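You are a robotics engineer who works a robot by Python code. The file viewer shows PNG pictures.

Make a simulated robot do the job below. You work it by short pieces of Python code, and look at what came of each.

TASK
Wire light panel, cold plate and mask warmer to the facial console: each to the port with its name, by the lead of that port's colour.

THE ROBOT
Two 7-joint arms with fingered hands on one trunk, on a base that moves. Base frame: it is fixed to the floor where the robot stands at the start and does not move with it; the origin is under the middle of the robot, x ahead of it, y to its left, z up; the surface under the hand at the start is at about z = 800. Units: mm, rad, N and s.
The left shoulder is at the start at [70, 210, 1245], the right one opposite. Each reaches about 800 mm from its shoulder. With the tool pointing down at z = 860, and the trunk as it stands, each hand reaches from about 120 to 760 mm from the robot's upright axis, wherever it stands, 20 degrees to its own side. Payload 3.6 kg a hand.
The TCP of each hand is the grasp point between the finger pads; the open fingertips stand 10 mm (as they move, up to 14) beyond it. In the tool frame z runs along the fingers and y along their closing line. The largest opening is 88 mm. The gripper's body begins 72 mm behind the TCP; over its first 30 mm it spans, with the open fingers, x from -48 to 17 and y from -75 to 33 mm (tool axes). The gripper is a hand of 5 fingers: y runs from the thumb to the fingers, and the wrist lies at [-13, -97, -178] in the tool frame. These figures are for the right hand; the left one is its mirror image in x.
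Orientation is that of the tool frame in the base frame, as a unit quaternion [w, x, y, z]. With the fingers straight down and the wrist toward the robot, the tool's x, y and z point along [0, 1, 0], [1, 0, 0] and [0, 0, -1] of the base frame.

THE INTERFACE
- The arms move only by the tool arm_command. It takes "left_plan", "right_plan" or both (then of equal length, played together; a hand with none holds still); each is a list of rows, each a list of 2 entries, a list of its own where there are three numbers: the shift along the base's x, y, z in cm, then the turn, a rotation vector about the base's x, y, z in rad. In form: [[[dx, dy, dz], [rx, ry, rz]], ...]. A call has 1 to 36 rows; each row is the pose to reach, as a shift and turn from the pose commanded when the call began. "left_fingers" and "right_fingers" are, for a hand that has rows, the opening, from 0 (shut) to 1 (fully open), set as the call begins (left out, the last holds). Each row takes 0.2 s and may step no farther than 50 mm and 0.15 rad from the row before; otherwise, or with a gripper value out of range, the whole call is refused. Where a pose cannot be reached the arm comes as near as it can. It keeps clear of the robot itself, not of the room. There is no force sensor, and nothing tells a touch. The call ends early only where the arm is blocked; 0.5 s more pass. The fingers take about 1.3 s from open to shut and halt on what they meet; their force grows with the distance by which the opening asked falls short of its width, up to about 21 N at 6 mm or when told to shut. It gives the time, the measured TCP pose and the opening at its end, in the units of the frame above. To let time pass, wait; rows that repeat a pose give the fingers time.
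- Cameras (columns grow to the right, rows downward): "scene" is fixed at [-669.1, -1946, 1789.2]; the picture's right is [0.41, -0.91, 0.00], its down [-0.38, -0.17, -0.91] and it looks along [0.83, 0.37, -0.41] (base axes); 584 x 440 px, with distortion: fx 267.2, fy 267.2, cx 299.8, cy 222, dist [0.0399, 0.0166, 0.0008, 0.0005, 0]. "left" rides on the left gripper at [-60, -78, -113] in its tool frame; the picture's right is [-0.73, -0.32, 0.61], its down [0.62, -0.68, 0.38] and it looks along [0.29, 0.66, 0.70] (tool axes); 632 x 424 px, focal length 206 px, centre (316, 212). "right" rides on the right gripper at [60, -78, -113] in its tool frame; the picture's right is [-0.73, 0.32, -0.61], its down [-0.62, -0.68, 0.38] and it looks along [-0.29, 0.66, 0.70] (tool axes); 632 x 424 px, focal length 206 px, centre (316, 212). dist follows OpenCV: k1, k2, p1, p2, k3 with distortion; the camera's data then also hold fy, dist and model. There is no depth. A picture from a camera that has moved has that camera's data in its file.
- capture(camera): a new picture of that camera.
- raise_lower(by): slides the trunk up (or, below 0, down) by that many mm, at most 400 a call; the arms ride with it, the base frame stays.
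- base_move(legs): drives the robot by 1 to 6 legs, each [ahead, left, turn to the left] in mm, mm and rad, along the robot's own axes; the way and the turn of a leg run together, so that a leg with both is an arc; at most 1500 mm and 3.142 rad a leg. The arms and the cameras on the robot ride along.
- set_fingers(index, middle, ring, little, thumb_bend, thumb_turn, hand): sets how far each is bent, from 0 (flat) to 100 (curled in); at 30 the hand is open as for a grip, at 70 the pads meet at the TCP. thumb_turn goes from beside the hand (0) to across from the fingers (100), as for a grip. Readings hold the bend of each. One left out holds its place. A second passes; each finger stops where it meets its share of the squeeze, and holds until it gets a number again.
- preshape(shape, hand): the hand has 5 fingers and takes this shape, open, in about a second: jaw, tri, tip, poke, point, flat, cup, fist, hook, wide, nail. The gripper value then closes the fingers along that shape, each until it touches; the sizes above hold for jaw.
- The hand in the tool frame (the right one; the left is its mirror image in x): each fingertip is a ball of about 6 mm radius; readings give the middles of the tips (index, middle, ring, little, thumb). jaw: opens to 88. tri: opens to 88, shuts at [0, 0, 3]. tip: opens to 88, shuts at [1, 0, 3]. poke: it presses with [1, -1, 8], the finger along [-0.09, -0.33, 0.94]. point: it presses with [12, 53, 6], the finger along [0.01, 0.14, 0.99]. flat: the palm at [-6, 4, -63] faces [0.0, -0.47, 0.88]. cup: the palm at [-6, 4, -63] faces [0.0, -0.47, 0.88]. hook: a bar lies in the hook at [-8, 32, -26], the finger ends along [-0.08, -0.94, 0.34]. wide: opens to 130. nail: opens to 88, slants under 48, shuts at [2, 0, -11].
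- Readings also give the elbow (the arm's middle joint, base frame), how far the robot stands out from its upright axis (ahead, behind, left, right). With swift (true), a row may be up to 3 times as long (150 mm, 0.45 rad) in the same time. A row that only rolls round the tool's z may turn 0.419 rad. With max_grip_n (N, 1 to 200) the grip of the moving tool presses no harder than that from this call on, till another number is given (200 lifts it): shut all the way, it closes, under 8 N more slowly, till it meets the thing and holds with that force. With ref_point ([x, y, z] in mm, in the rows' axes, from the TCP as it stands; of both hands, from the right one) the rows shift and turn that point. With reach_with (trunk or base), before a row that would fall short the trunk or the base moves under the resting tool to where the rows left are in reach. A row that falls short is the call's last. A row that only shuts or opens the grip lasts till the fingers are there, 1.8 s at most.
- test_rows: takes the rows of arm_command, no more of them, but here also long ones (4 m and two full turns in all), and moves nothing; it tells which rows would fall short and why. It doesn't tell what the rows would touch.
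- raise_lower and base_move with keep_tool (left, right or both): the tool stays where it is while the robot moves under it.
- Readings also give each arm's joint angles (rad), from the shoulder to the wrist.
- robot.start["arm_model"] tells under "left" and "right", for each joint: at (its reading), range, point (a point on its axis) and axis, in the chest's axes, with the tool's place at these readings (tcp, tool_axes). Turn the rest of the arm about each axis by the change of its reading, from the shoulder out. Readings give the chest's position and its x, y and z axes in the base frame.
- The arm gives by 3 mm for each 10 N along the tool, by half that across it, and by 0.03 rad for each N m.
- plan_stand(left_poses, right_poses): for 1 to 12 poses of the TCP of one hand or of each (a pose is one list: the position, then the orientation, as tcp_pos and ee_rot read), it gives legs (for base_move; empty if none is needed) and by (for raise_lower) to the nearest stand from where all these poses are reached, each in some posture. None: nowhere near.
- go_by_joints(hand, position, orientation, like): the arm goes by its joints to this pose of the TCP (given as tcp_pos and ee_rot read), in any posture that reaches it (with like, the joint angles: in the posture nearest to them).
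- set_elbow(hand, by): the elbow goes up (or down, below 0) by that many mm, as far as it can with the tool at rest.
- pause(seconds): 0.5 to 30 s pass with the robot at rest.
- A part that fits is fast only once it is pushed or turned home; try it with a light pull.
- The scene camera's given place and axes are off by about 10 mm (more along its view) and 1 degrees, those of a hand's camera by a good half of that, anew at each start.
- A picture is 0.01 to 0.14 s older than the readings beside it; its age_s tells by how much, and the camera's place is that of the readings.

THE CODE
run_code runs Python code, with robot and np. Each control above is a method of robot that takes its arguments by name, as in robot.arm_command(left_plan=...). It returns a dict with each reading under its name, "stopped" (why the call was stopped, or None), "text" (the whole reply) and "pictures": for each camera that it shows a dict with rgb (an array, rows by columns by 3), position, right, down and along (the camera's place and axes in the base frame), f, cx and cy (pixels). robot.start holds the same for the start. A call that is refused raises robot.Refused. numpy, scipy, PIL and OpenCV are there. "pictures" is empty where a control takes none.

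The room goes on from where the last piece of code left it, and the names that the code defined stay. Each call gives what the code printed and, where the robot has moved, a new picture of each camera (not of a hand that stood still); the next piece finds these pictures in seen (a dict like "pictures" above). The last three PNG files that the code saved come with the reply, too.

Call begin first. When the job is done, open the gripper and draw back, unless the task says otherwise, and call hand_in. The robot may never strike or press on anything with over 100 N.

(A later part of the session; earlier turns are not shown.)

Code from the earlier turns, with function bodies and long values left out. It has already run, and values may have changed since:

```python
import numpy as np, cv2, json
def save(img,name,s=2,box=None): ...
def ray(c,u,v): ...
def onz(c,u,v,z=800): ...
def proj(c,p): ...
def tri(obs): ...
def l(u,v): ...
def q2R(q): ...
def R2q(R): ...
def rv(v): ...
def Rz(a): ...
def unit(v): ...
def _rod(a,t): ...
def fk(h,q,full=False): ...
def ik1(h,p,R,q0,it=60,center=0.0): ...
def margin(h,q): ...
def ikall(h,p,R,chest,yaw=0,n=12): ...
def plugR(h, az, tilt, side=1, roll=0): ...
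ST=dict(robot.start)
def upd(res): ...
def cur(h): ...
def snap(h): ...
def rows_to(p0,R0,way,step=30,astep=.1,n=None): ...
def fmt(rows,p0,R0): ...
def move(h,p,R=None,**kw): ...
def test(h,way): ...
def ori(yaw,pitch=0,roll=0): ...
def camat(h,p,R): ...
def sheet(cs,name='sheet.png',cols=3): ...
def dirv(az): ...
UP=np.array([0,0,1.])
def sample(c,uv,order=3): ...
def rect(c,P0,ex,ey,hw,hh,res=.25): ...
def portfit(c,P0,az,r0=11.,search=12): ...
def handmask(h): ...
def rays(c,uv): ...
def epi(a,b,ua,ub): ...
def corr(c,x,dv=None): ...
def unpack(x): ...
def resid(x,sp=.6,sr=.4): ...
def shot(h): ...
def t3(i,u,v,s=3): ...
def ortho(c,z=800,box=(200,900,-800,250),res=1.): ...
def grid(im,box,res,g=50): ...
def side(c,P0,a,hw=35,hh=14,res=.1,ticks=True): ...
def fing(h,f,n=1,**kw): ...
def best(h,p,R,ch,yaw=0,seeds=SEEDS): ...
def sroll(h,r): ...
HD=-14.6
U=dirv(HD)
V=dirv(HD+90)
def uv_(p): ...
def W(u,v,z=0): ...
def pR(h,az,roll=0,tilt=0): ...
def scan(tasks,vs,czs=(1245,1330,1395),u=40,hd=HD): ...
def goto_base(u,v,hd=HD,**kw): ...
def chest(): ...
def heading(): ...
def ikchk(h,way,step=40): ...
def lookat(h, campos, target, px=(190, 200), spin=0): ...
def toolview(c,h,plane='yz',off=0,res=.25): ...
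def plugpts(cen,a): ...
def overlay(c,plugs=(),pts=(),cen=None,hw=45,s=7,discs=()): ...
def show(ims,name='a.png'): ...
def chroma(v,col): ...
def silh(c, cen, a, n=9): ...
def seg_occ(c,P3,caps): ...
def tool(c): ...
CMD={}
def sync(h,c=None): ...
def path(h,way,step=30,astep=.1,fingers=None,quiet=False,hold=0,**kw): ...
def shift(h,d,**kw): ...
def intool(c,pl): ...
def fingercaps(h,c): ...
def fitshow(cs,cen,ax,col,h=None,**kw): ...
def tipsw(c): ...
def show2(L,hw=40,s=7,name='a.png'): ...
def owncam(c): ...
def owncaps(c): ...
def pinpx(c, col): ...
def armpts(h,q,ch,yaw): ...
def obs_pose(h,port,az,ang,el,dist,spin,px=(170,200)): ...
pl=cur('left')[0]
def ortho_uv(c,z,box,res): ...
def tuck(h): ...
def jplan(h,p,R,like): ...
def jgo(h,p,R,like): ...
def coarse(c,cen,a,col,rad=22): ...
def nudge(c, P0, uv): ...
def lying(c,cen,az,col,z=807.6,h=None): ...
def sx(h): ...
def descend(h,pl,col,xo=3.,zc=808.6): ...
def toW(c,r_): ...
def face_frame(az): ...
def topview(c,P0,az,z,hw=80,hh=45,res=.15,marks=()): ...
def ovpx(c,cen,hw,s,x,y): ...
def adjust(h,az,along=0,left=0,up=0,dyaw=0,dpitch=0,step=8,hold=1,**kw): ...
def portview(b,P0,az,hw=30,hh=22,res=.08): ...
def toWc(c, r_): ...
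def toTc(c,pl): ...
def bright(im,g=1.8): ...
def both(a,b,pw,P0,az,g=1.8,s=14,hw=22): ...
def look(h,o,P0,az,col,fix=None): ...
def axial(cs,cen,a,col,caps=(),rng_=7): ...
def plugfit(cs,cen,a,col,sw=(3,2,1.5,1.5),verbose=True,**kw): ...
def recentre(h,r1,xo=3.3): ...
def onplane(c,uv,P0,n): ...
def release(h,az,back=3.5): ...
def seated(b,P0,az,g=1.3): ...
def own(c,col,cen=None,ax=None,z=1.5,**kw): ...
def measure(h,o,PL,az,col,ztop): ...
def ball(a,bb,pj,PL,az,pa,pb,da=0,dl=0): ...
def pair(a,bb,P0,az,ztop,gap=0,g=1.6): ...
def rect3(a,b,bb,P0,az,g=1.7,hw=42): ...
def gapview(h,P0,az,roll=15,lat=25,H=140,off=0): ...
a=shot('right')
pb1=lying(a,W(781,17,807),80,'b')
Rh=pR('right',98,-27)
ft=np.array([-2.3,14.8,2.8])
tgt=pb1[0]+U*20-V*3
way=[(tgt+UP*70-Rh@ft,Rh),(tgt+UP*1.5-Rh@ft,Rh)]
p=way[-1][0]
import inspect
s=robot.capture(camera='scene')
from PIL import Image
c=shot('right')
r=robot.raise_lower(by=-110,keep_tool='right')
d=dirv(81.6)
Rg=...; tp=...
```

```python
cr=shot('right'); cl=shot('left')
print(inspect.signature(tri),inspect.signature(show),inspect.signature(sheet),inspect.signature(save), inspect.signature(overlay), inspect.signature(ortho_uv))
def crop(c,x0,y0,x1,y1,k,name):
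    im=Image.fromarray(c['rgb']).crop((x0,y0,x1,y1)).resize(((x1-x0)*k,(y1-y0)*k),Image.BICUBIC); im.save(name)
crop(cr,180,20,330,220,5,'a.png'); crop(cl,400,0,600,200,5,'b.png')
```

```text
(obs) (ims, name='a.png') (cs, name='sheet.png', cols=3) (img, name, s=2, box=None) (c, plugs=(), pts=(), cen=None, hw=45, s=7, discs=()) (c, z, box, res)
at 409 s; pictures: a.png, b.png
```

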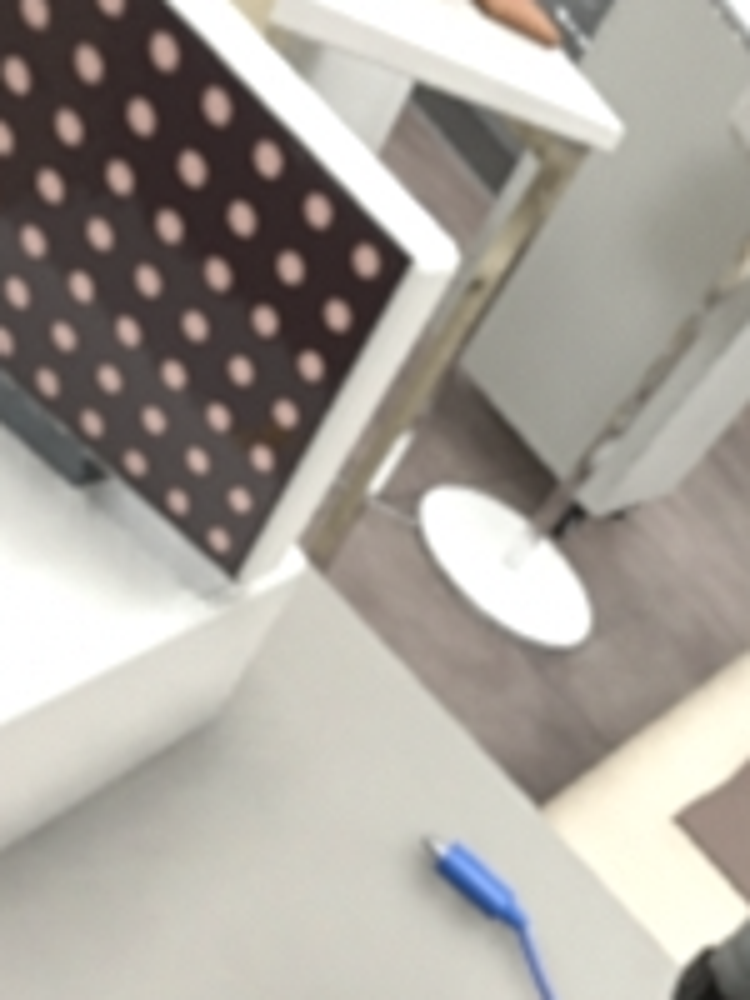

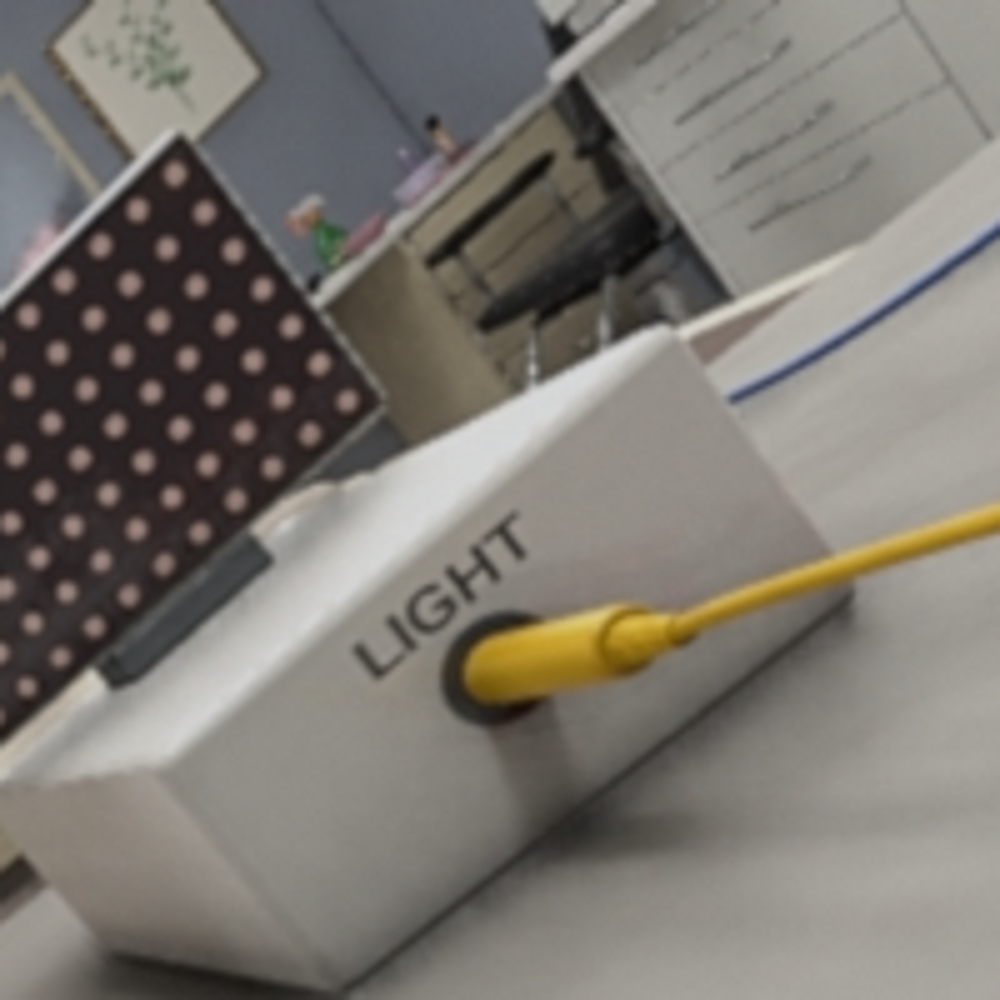

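```python
for pa,pb in [((180+413/5,20+262/5),(400+180/5,138/5)),((180+236/5,20+578/5),(400+383/5,405/5))]:
    o=tri([(cr,pa),(cl,pb)]); print(o, uv_(o[0] if isinstance(o,tuple) else o))
d=dirv(81.6); Rg=pR('right',81.6,0)
tp=pb1[0]-d*24; tp[2]=870
path('right',[(np.r_[tp[:2]-U[:2]*60,940],Rg),(tp-V*10,Rg)])
c=shot('right')
pl=lying(c,pb1[0],81.6,'b'); print(pl)
Image.fromarray(c['rgb']).resize((1264,848),Image.LANCZOS).save('r.png')
```

```text
Traceback (most recent call last):
  File "code113", line 2, in <module>
    o=tri([(cr,pa),(cl,pb)]); print(o, uv_(o[0] if isinstance(o,tuple) else o))
  File "code2", line 14, in tri
    for c,u,v in obs:
        ^^^^^
ValueError: not enough values to unpack (expected 3, got 2)
at 409 s; pictures: none, as the robot has not moved
```

```python
for pa,pb in [((180+413/5,20+262/5),(400+180/5,138/5)),((180+236/5,20+578/5),(400+383/5,405/5))]:
    o=tri([(cr,*pa),(cl,*pb)]); print(o, uv_(o[0] if isinstance(o,tuple) else o))
d=dirv(81.6); Rg=pR('right',81.6,0)
tp=pb1[0]-d*24; tp[2]=870
path('right',[(np.r_[tp[:2]-U[:2]*60-V[:2]*15,925],Rg),(tp-V*15,Rg)])
c=shot('right')
pl=lying(c,pb1[0],81.6,'b'); print(pl)
Image.fromarray(c['rgb']).resize((1264,848),Image.LANCZOS).save('r.png')
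```

```text
(array([701.98, -76.91, 979.39]), [array([-0.2,  1. ]), array([-0.6, -0.2])]) [698.7  102.52 979.39]
(array([701.99, -76.83, 890.21]), [array([-0.2,  1.1]), array([-1.1, -0.1])]) [698.69 102.6  890.21]
right at [ 754.9 -221.   870.3] err [ 2.15 -0.34  0.3 ] ang 0.12 w 23.2 q [ 1.5   0.24 -2.    0.75  1.5  -0.64  0.58]
plug [ 759.46 -184.16  807.6 ] az 81.4 el -0.0 n 24 rms 0.18 bias -0.00 
(array([ 759.46, -184.16,  807.6 ]), array([ 0.15,  0.99, -0.  ]))
at 411 s; pictures: scene, right, r.png
```

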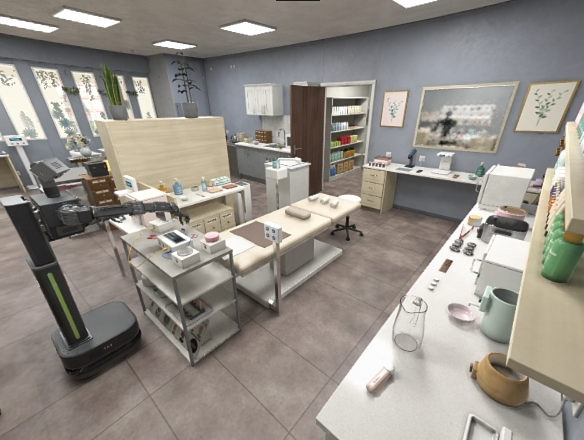

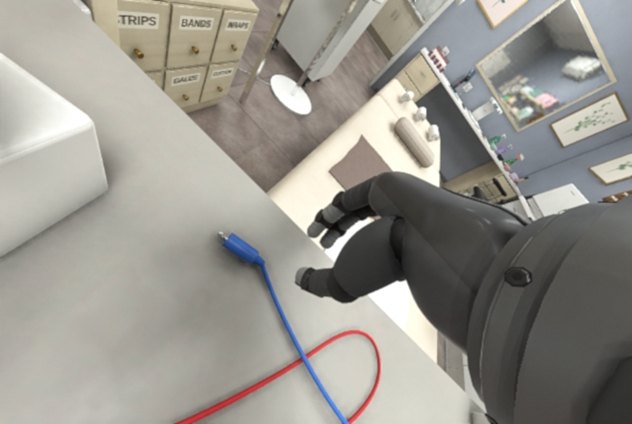

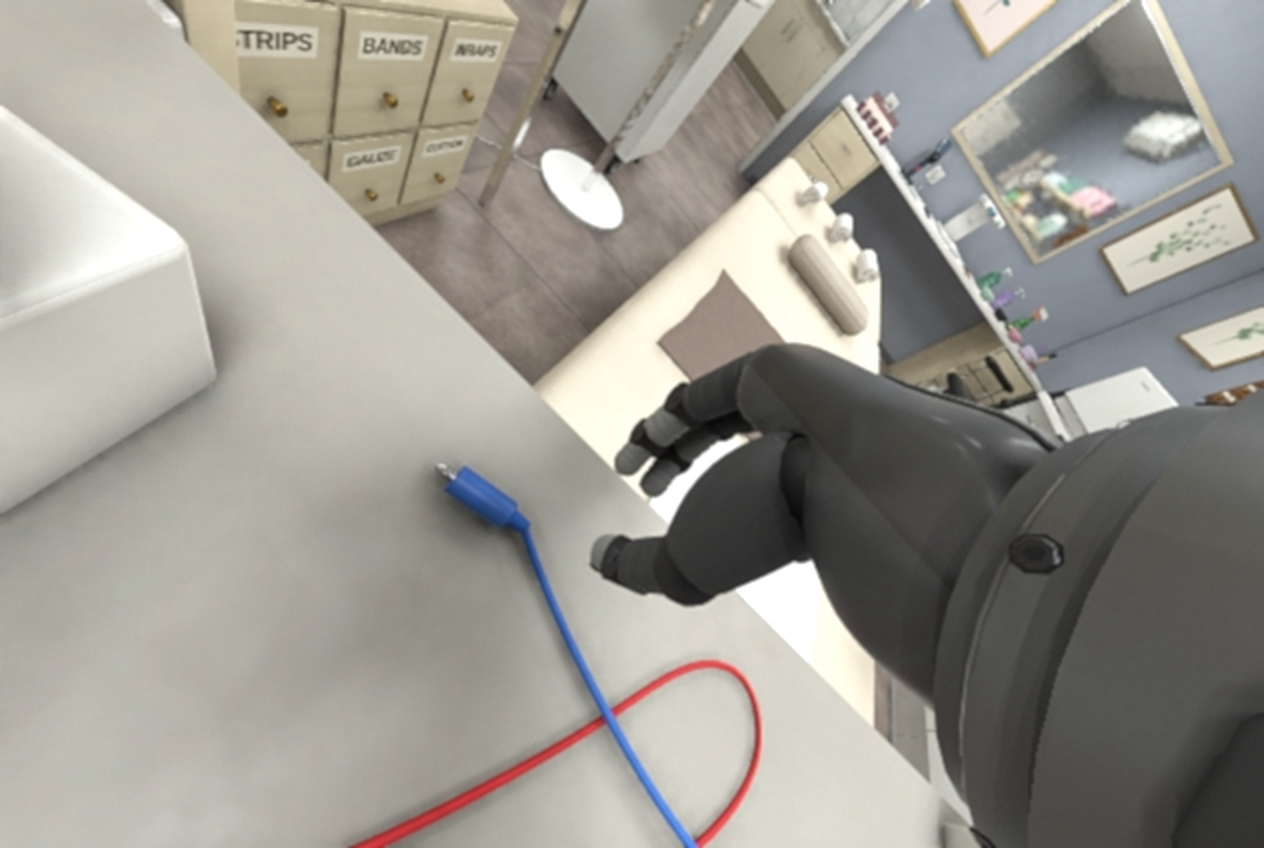

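```python
pb1=pl
Rg=pR('right',91,0)
tp=pb1[0]-dirv(91)*3.0; tp[2]=835
print(test('right',[(tp+UP*30,Rg),(tp,Rg),(tp-UP*27,Rg)]))
fing('right',0.31,n=2)
path('right',[(tp+UP*25,Rg),(tp,Rg)],step=15)
c=shot('right')
pl=lying(c,pb1[0],81.6,'b'); 
p,R=cur('right'); print(R.T@(pl[0]-p), R.T@pl[1], ST['right_fingertips'])
Image.fromarray(c['rgb']).resize((1264,848),Image.LANCZOS).save('r.png')
l=shot('left'); crop(l,400,0,632,200,4,'b.png')
```

```text
every row is in reach
right fingertips at the last pose, as now bent (base frame): [[776.0, -179.0, 804.0], [778.0, -194.0, 804.0], [753.0, -208.0, 854.0], [752.0, -218.0, 860.0], [740.0, -187.0, 805.0]]
None
right at [ 759.9 -189.7  835.4] err [ 0.39 -2.54  0.4 ] ang 0.16 w 25.7 q [ 1.38  0.15 -1.89  0.59  1.59 -0.59  0.26]
plug [ 756.67 -184.32  807.6 ] az 81.6 el -0.0 n 23 rms 0.31 bias 0.15 
[ 5.43 -3.06 27.81] [ 0.99  0.16 -0.  ] [[7.9, 19.1, 3.9], [-7.0, 20.1, 4.2], [-20.8, -6.4, -46.0], [-31.0, -6.1, -51.5], [0.1, -19.6, 3.2]]
at 414 s; pictures: scene, right, r.png, b.png
```

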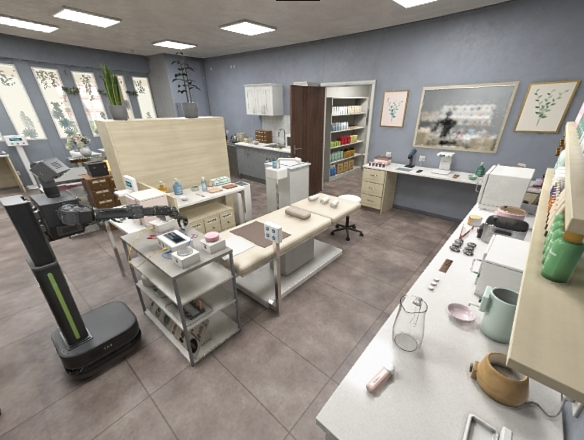

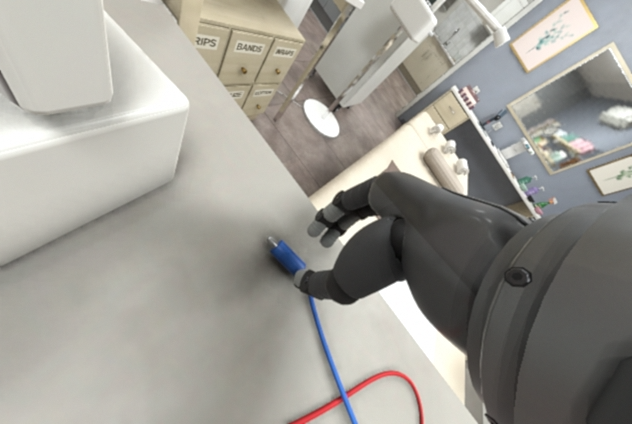

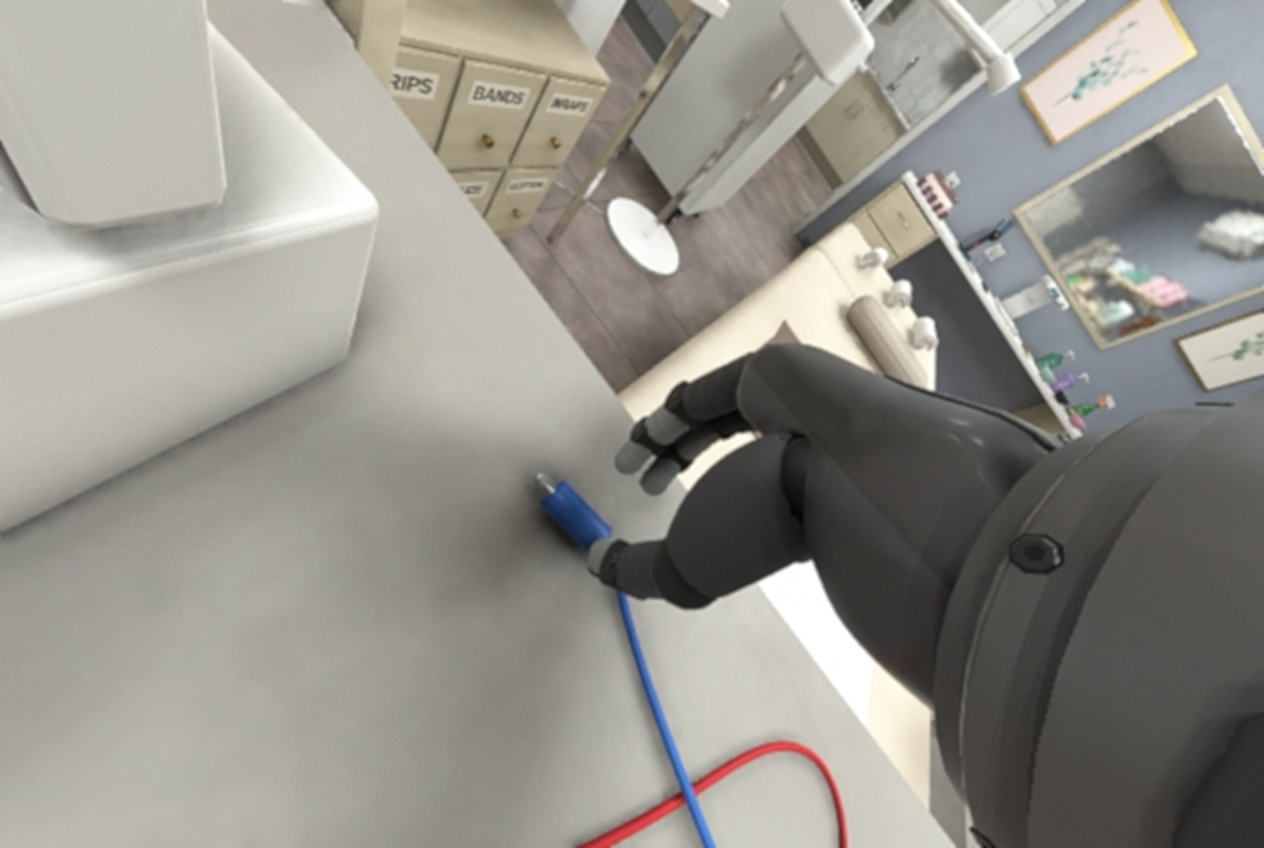

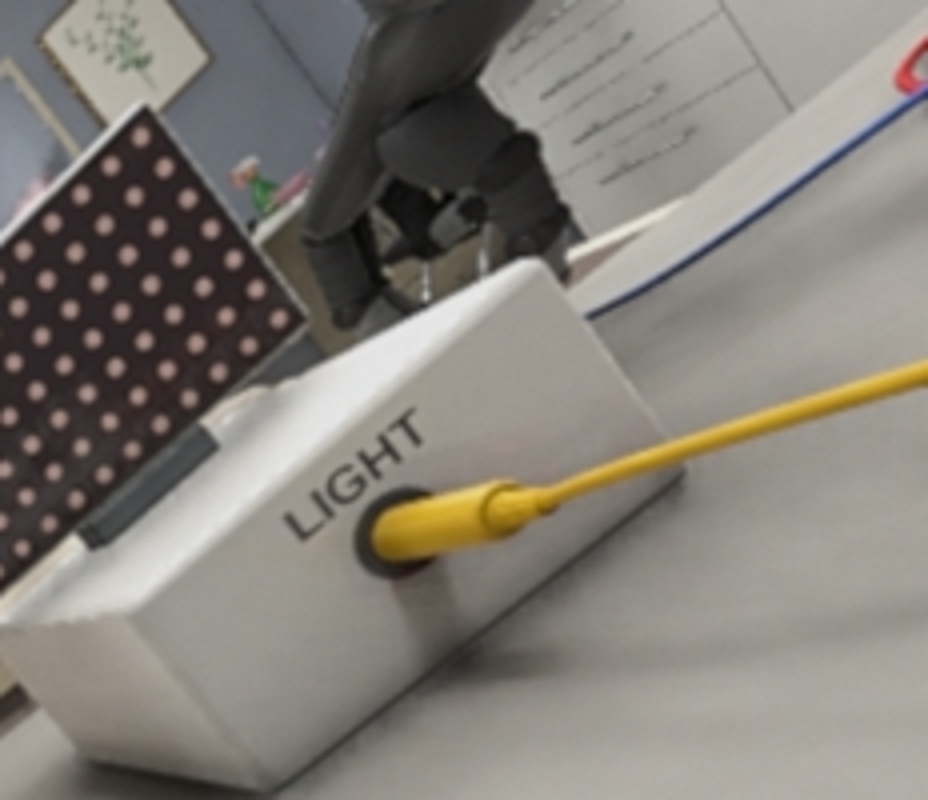

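```python
p,R=cur('right')
tgt=pl[0]-R@np.array([3.0,-1.0,0]); tgt[2]=815
print(tgt, CMD['right'][0] if isinstance(CMD.get('right'),tuple) else CMD.get('right'))
move('right',tgt,Rg,step=8,hold=2)
c=shot('right')
pl=lying(c,pl[0],81.6,'b'); 
p,R=cur('right'); print(R.T@(pl[0]-p), R.T@pl[1], ST['right_fingertips'])
crop(c,220,170,400,330,6,'a.png')
```

```text
[ 757.72 -187.31  815.  ] [ 759.51 -187.16  835.  ]
right at [ 757.1 -188.2  816. ] err [-0.62 -0.89  1.  ] ang 0.12 w 25.7 q [ 1.33  0.12 -1.86  0.52  1.6  -0.57  0.21]
plug [ 758.15 -186.24  807.6 ] az 80.5 el -0.0 n 23 rms 0.35 bias 0.35 
[1.95 1.1  8.4 ] [ 0.98  0.18 -0.  ] [[7.9, 19.1, 3.9], [-7.0, 20.1, 4.2], [-20.8, -6.4, -46.0], [-31.0, -6.1, -51.5], [0.1, -19.6, 3.2]]
at 415 s; pictures: scene, right, a.png
```

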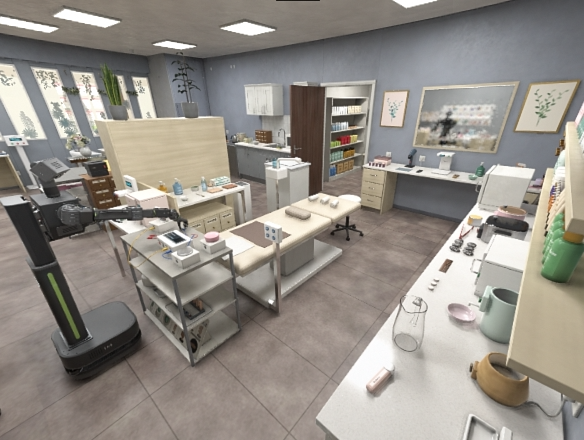

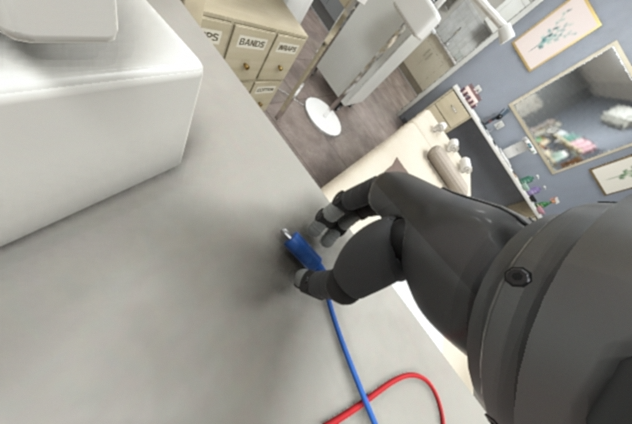

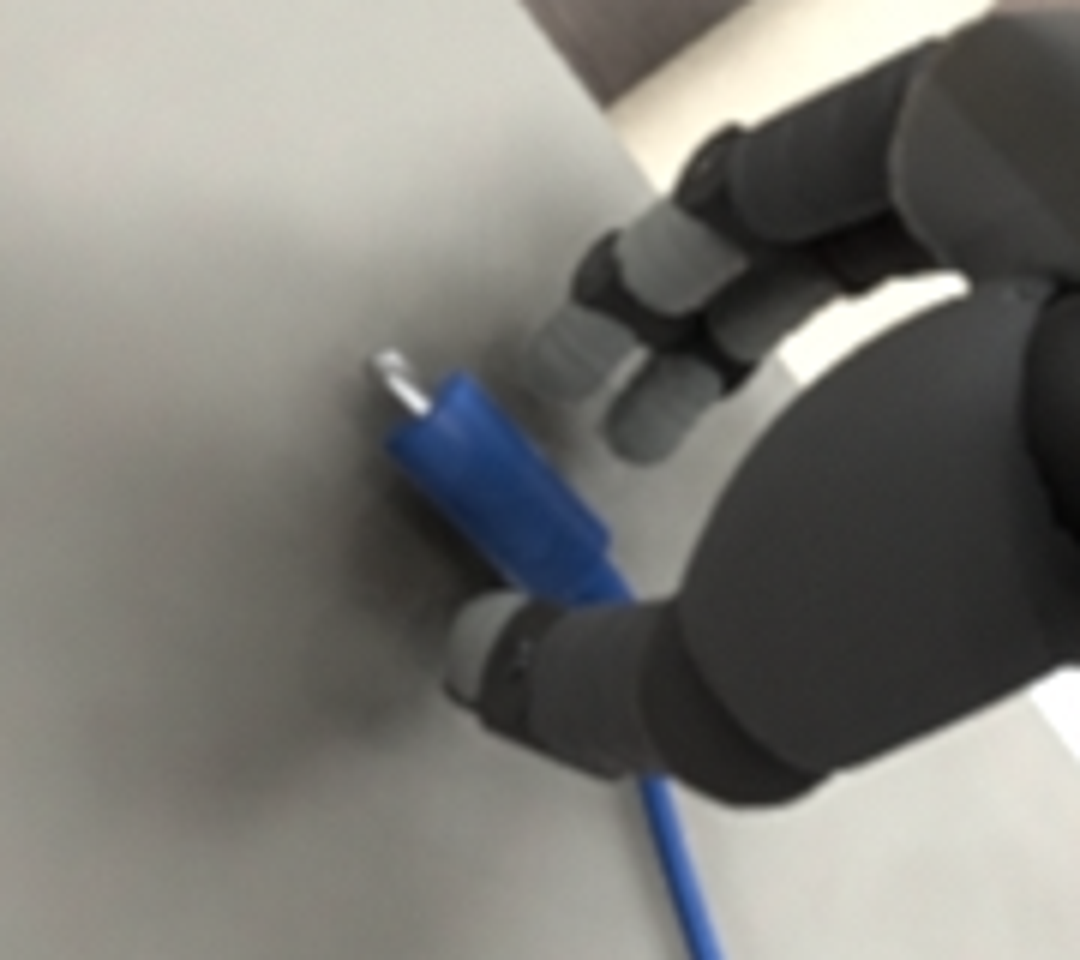

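```python
t2=tgt+np.array([0.5,-0.3,0]); t2[2]=808.8
move('right',t2,Rg,step=3,hold=2)
c=shot('right')
pl=lying(c,pl[0],81.6,'b'); 
p,R=cur('right'); print(R.T@(pl[0]-p), R.T@pl[1], ST['right_fingertips'])
print(own(c,'b',z=2.5,flat=True))
crop(c,220,170,400,330,6,'a.png')
```

```text
right at [ 759.3 -188.4  810.8] err [ 1.08 -0.79  2.  ] ang 0.12 w 25.7 q [ 1.31  0.08 -1.83  0.43  1.63 -0.57  0.13]
plug [ 758.93 -184.42  807.6 ] az 81.3 el 0.0 n 22 rms 0.22 bias 0.32 
[ 3.99 -0.3   3.19] [ 0.99  0.17 -0.  ] [[7.9, 19.1, 3.9], [-6.7, 19.3, 3.0], [-20.8, -6.4, -46.0], [-31.0, -6.1, -51.5], [0.1, -19.6, 3.2]]
  own [ 4.44 -1.19  2.5 ] yaw 10.2 pitch -0.0 w 25.7 [  7.9  19.1   3.9  -6.7  19.3   3.    0.1 -19.6   3.2]
(array([ 4.44, -1.19,  2.5 ]), array([0.98, 0.18, 0.  ]))
at 416 s; pictures: scene, right, a.png
```

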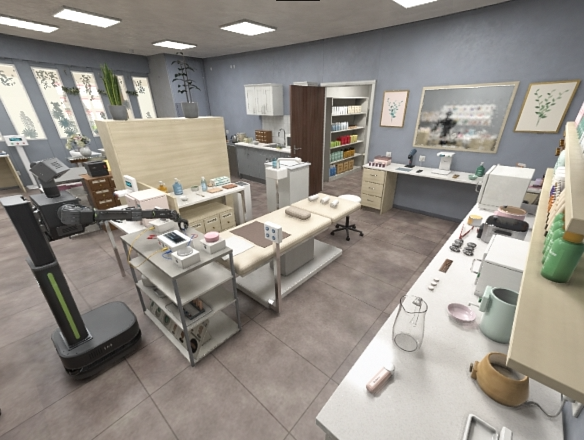

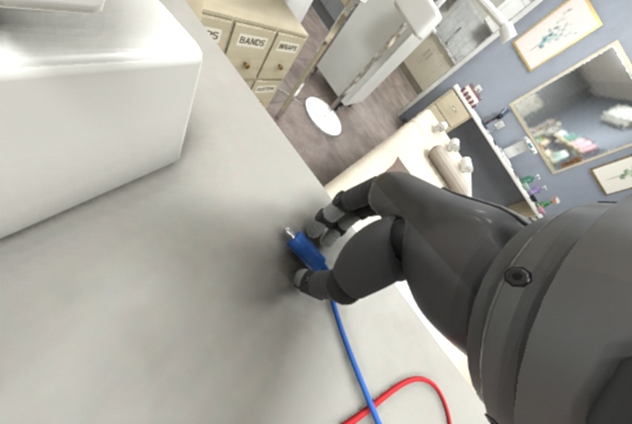

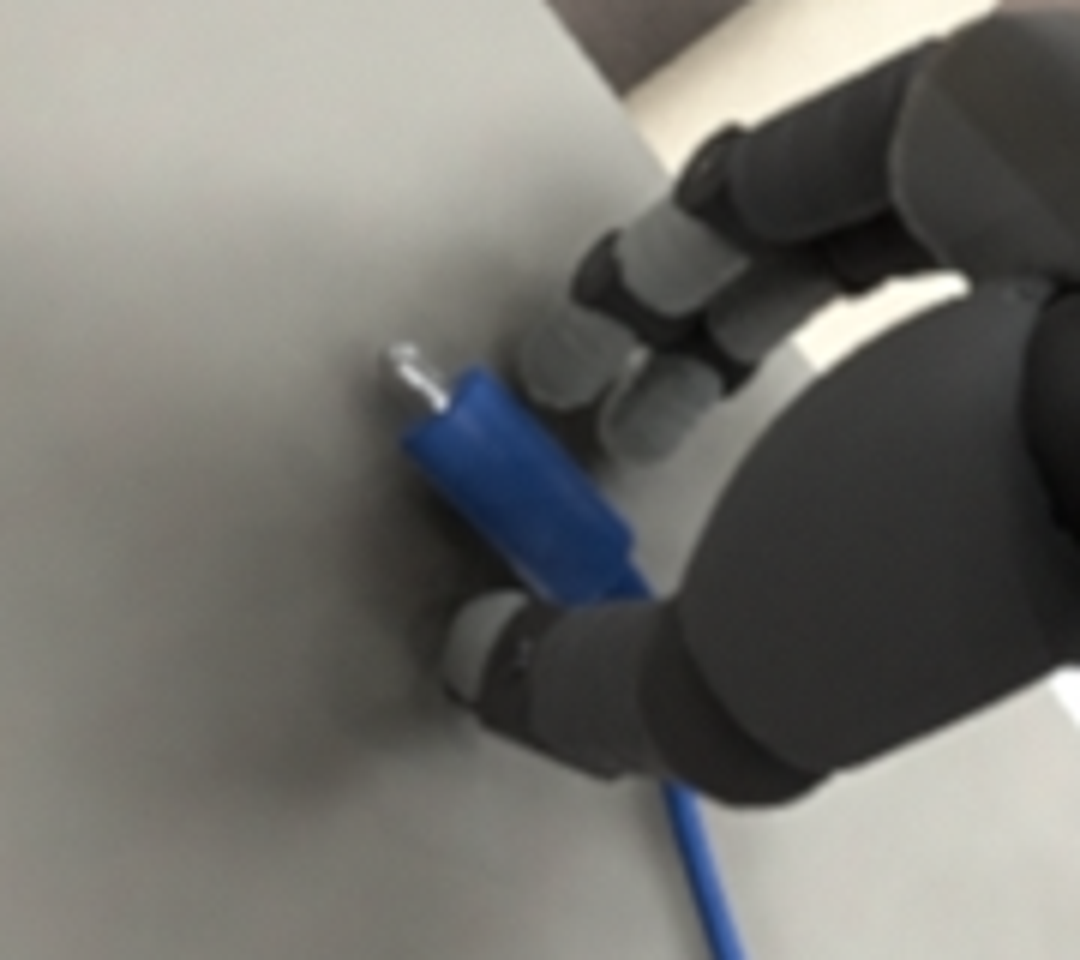

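```python
shift('right',dirv(91)*1.2+UP*0.3,step=3)
fing('right',0,n=2,max_grip_n=12)
c=shot('right'); own(c,'b',z=2.5)
i1=c
shift('right',UP*2.5,step=2,hold=2)
c=shot('right'); own(c,'b',z=2.5)
shift('right',UP*6,step=3,hold=2)
c=shot('right'); own(c,'b',z=2.5)
crop(i1,220,170,400,330,5,'a.png');crop(c,220,170,400,330,5,'b.png')
```

```text
right at [ 759.8 -188.1  810.6] err [ 1.6  -1.69  1.5 ] ang 0.16 w 26.0 q [ 1.3   0.07 -1.82  0.41  1.64 -0.58  0.11]
  own [ 5.05 -2.85  2.44] yaw -3.3 pitch 10.9 w 4.7 [  7.3  10.    3.5  -7.5   8.1   4.1   0.1 -14.6   3.6]
right at [ 757.7 -185.5  812.9] err [-0.5   0.91  1.3 ] ang 0.12 w 8.1 q [ 1.32  0.1  -1.85  0.48  1.6  -0.57  0.18]
  own [ 3.61 -0.99  2.53] yaw 2.6 pitch 1.4 w 8.1 [  7.4   8.7   3.2  -8.    8.8   3.    0.3 -12.6   1.9]
right at [ 759.8 -185.6  818.1] err [1.6  0.81 0.5 ] ang 0.12 w 8.1 q [ 1.37  0.11 -1.97  0.53  1.69 -0.55  0.22]
  own [ 3.82 -0.91  2.52] yaw 1.9 pitch 2.3 w 8.1 [  7.4   8.7   3.2  -8.    8.8   3.    0.3 -12.6   1.9]
at 421 s; pictures: scene, right, a.png, b.png
```

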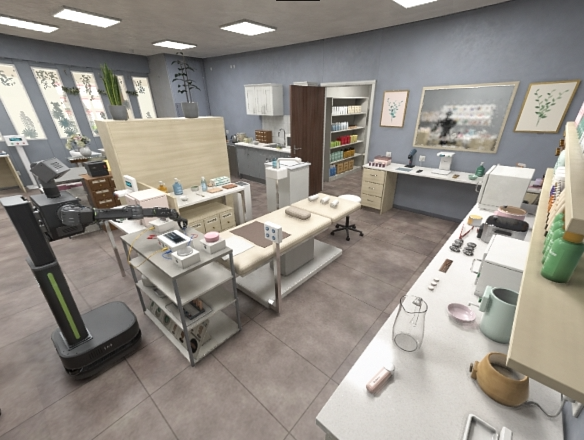

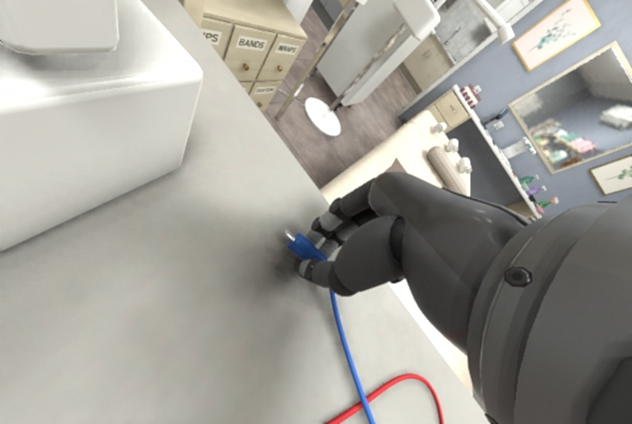

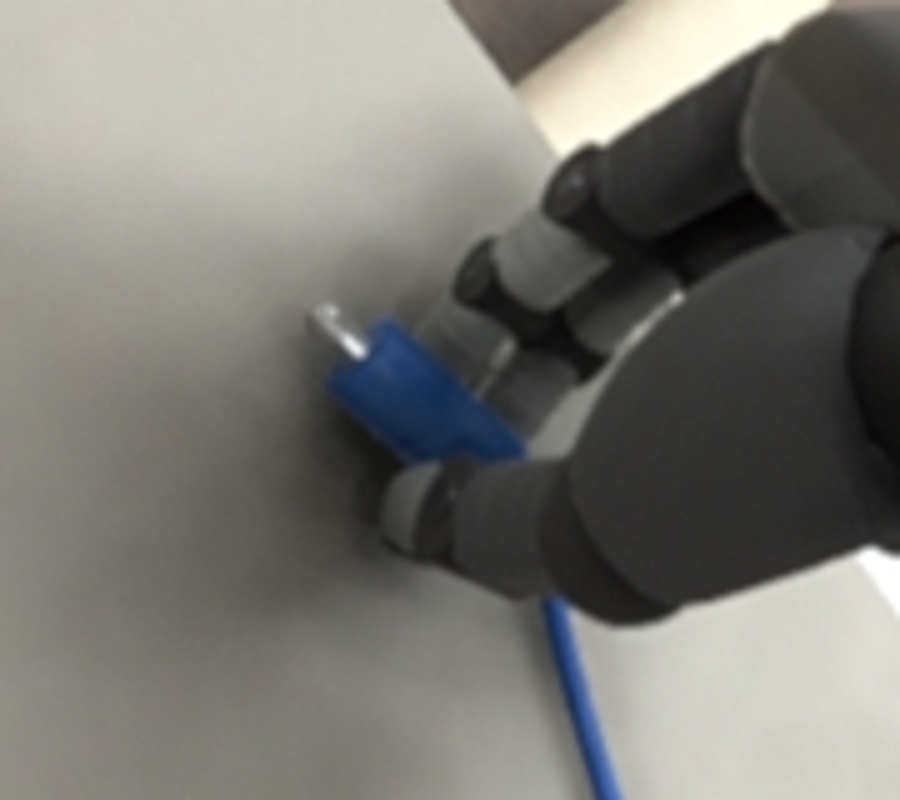

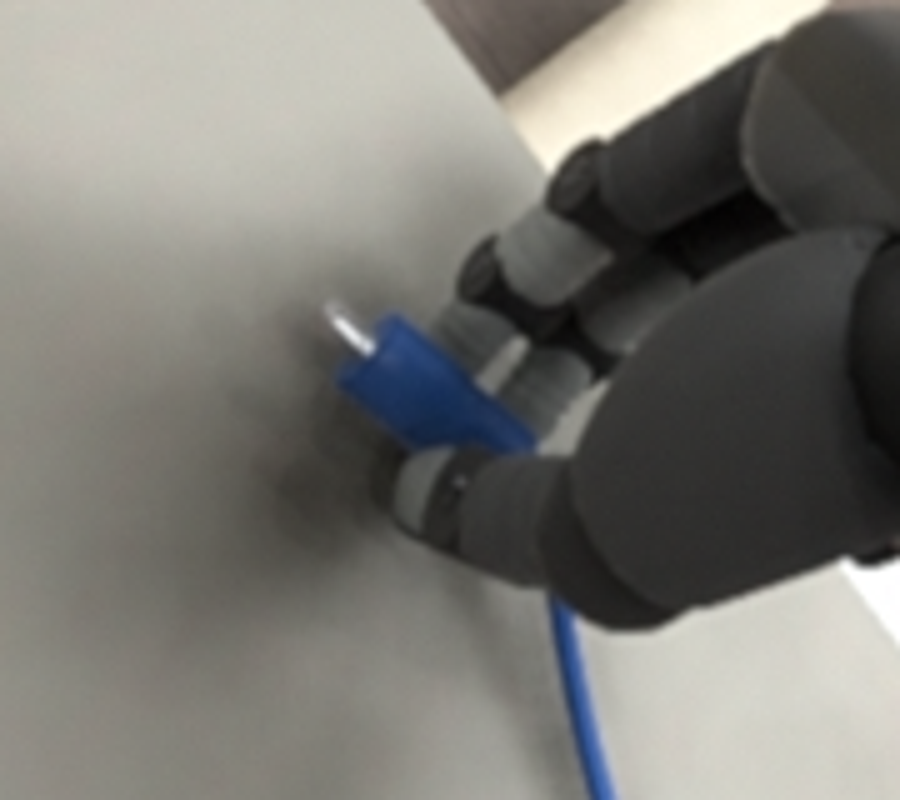

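```python
path('right',[(W(765,-5,845),Rg),(W(730,-35,890),Rg),(W(715,-40,935),Rg)],step=15)
c=shot('right'); own(c,'b',z=2.5)
r=robot.raise_lower(by=110,keep_tool='right'); upd(r); CMD.clear()
print(r['stopped'],ST['chest position'],uv_(cur('left')[0]),uv_(cur('right')[0]))
c=shot('right'); own(c,'b',z=2.5)
```

```text
right at [ 684.3 -219.7  934.3] err [ 2.47 -0.76 -0.7 ] ang 0.29 w 7.2 q [ 1.76  0.55 -2.09  1.37  1.39 -0.65  0.72]
  own [ 3.94 -1.12  2.9 ] yaw -9.2 pitch 8.2 w 7.2 [  8.3   8.    3.3  -6.    8.4   3.8  -1.3 -12.3   2.4]
None [91.0, 97.0, 1282.6] [ 470.15  353.22 1010.  ] [718.16 -39.96 934.2 ]
  own [ 4.95 -1.25  2.48] yaw -9.6 pitch 12.4 w 7.5 [  8.3   8.    3.3  -6.8   8.9   3.   -1.1 -13.    1.5]
at 426 s; pictures: scene, right, left
```

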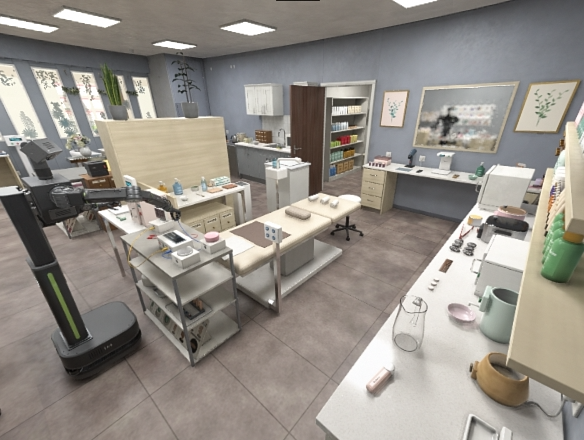

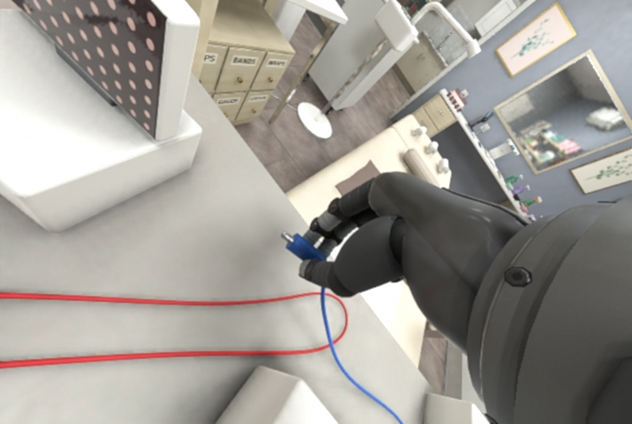

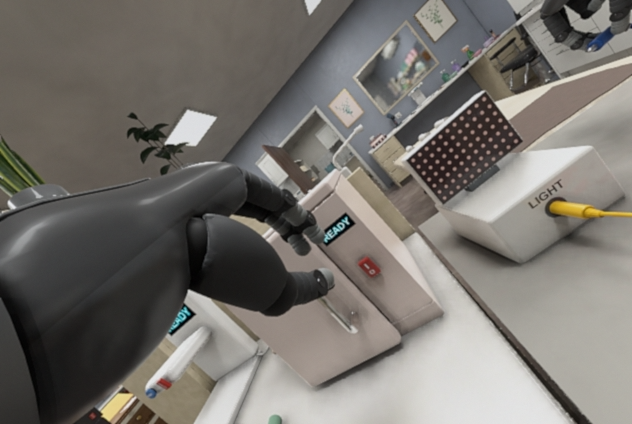

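```python
l=shot('left')
crop(c,240,190,380,310,7,'a.png'); crop(l,520,0,632,100,8,'b.png')
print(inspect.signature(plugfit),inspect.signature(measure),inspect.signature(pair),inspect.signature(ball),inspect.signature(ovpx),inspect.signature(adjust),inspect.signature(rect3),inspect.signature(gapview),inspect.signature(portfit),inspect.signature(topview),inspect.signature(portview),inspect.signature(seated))
```

```text
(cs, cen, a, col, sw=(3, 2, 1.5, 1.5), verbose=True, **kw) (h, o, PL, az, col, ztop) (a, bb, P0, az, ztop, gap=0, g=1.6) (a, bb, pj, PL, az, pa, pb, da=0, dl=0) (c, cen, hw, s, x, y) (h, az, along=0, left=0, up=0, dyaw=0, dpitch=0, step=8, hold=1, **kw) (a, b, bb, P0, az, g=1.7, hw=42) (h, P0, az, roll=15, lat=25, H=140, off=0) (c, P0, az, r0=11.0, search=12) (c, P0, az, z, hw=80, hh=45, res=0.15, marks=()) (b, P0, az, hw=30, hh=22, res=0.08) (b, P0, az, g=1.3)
at 426 s; pictures: a.png, b.png
```

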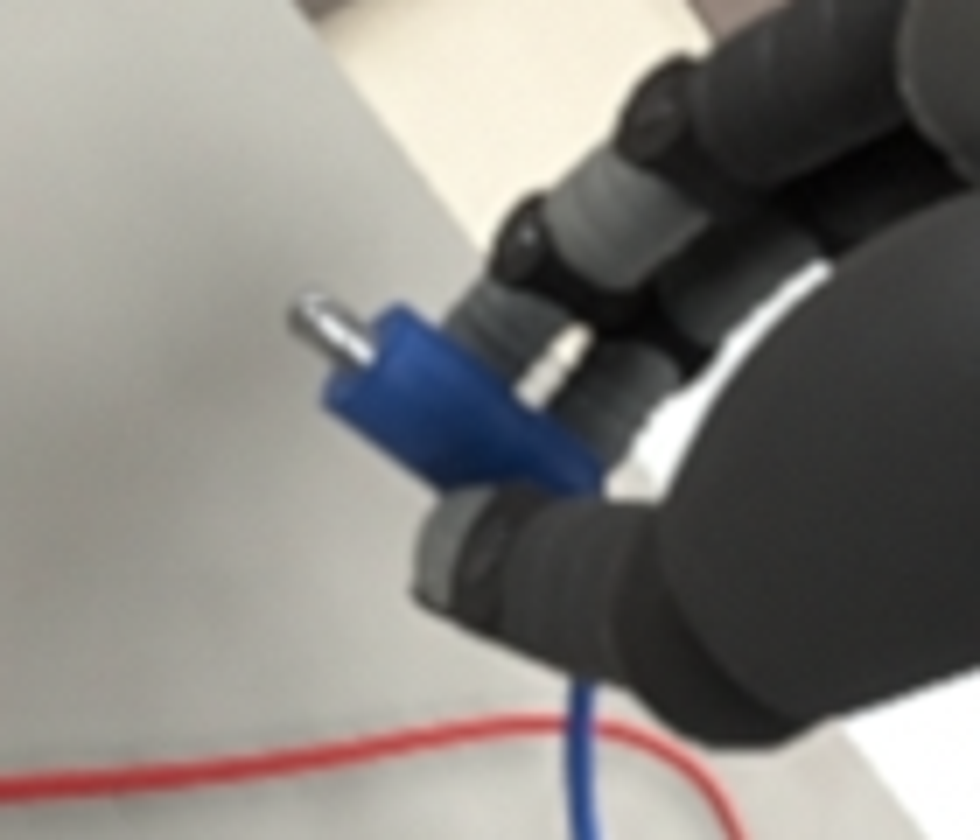

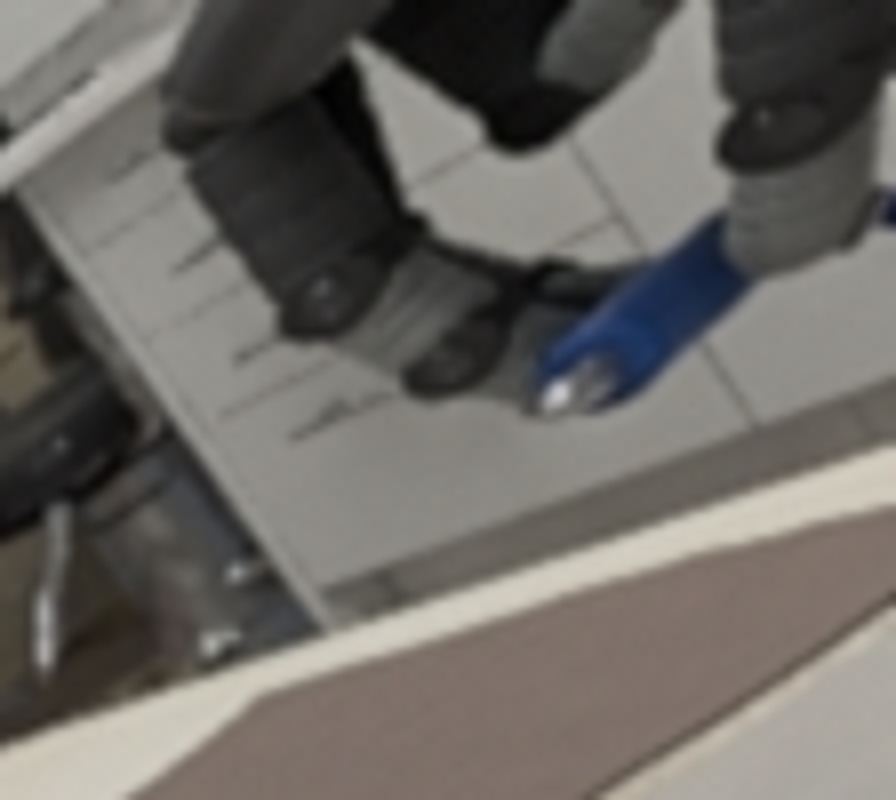

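```python
p,R=cur('right')
o=plugfit([c,l],p+R@np.array([4,-1,2.5]),R@np.array([1,0,0.]),'b')
print(o)
print('tool',R.T@(o[0]-p),R.T@o[1])
show([overlay(c,plugs=[o[:2]],cen=o[0]),overlay(l,plugs=[o[:2]],cen=o[0],hw=25,s=12)])
```

```text
plug [ 684.6  -216.5   930.39] az 93.3 el 2.7 n 40 rms 0.34 bias -0.02 
(array([ 684.6 , -216.5 ,  930.39]), array([-0.06,  1.  ,  0.05]))
tool [ 3.23 -0.23  3.8 ] [ 1.   -0.04 -0.05]
Traceback (most recent call last):
  File "code121", line 5, in <module>
    show([overlay(c,plugs=[o[:2]],cen=o[0]),overlay(l,plugs=[o[:2]],cen=o[0],hw=25,s=12)])
    ~~~~^^^^^^^^^^^^^^^^^^^^^^^^^^^^^^^^^^^^^^^^^^^^^^^^^^^^^^^^^^^^^^^^^^^^^^^^^^^^^^^^^^
  File "code23", line 22, in show
    def show(ims,name='a.png'): Image.fromarray(np.hstack(ims)).save(name)
                                                ~~~~~~~~~^^^^^
ValueError: all the input array dimensions except for the concatenation axis must match exactly, but along dimension 0, the array at index 0 has size 630 and the array at index 1 has size 600
at 426 s; pictures: none, as the robot has not moved
```

```python
r=goto_base(58,-225); CMD.clear()
print(ST['robot x, y, heading'],uv_(np.r_[ST['robot x, y, heading'][:2],0]),uv_(cur('left')[0]),uv_(cur('right')[0]),ST['stopped'])
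c=shot('right'); own(c,'b',z=3.5)
```

```text
base [  59.09 -220.11] -15.1 out [704.0, 267.0, 359.0, 403.0]
[1.7, -227.9, -0.263] [  59.09 -220.11    0.  ] [ 470.79   16.71 1011.  ] [ 720.92 -374.26  934.3 ] None
  own [ 4.41 -0.6   3.49] yaw -9.5 pitch 12.8 w 7.5 [  8.3   8.    3.3  -6.8   8.9   3.   -1.1 -13.    1.5]
at 429 s; pictures: scene, right, left
```

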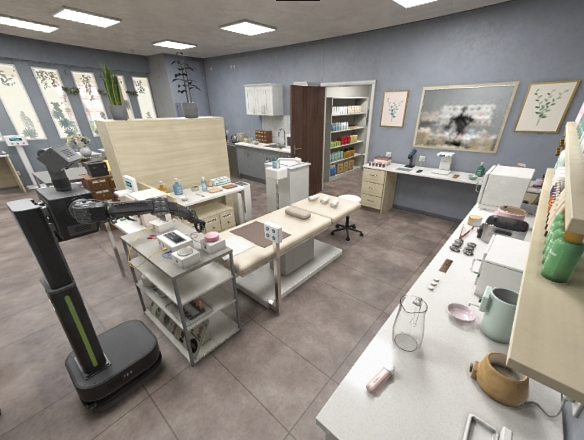

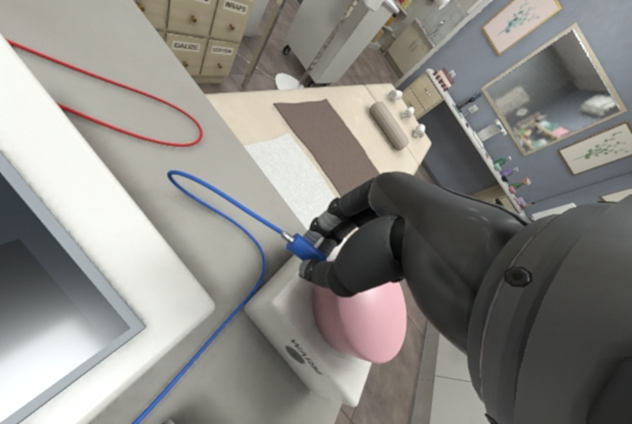

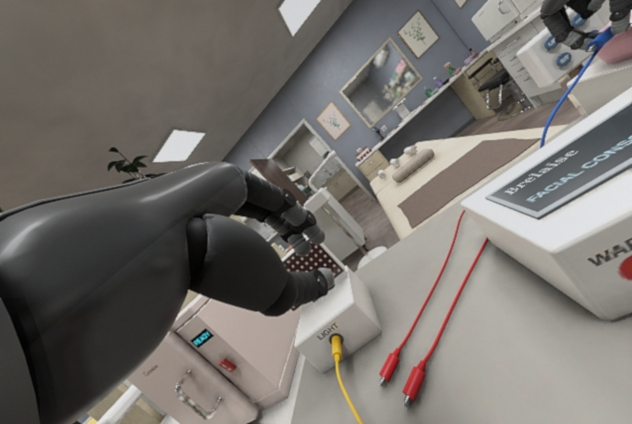

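```python
path('right',[(W(660,-385,935),Rg),(W(580,-388,935),Rg)],step=20)
r=robot.raise_lower(by=100,keep_tool='right'); upd(r); CMD.clear()
print(r['stopped'],ST['chest position'],ST['right_joint angles'],ST['right_elbow'])
c=shot('right'); own(c,'b',z=3.5)
way=[(W(520,-392,930),pR('right',60,8)),(W(460,-400,925),pR('right',25,15)),(W(415,-420,915),pR('right',-14,18)),(W(410,-477,870),pR('right',-14,18)),(W(410,-477,845),pR('right',-14,18)),(W(460,-477,845),pR('right',-14,18))]
print(ikchk('right',way))
```

```text
right at [ 464.6 -522.7  934.3] err [ 1.13 -1.03 -0.7 ] ang 0.34 w 7.5 q [ 1.53  0.82 -2.09  1.9   0.61 -0.76  1.34]
None [7.6, -230.7, 1383.2] [1.285, 0.709, -2.084, 1.656, 0.367, -0.639, 1.484] [195.3, -684.3, 1300.8]
  own [ 4.72 -0.65  3.34] yaw -7.0 pitch 9.4 w 7.5 [  8.2   9.7   2.9  -6.8   8.9   3.   -1.1 -13.    1.5]
(np.float64(7.1), np.float64(0.08), array([ 0.69,  0.78, -1.49,  1.57,  0.69, -1.34,  2.58]))
at 434 s; pictures: scene, right, left
```

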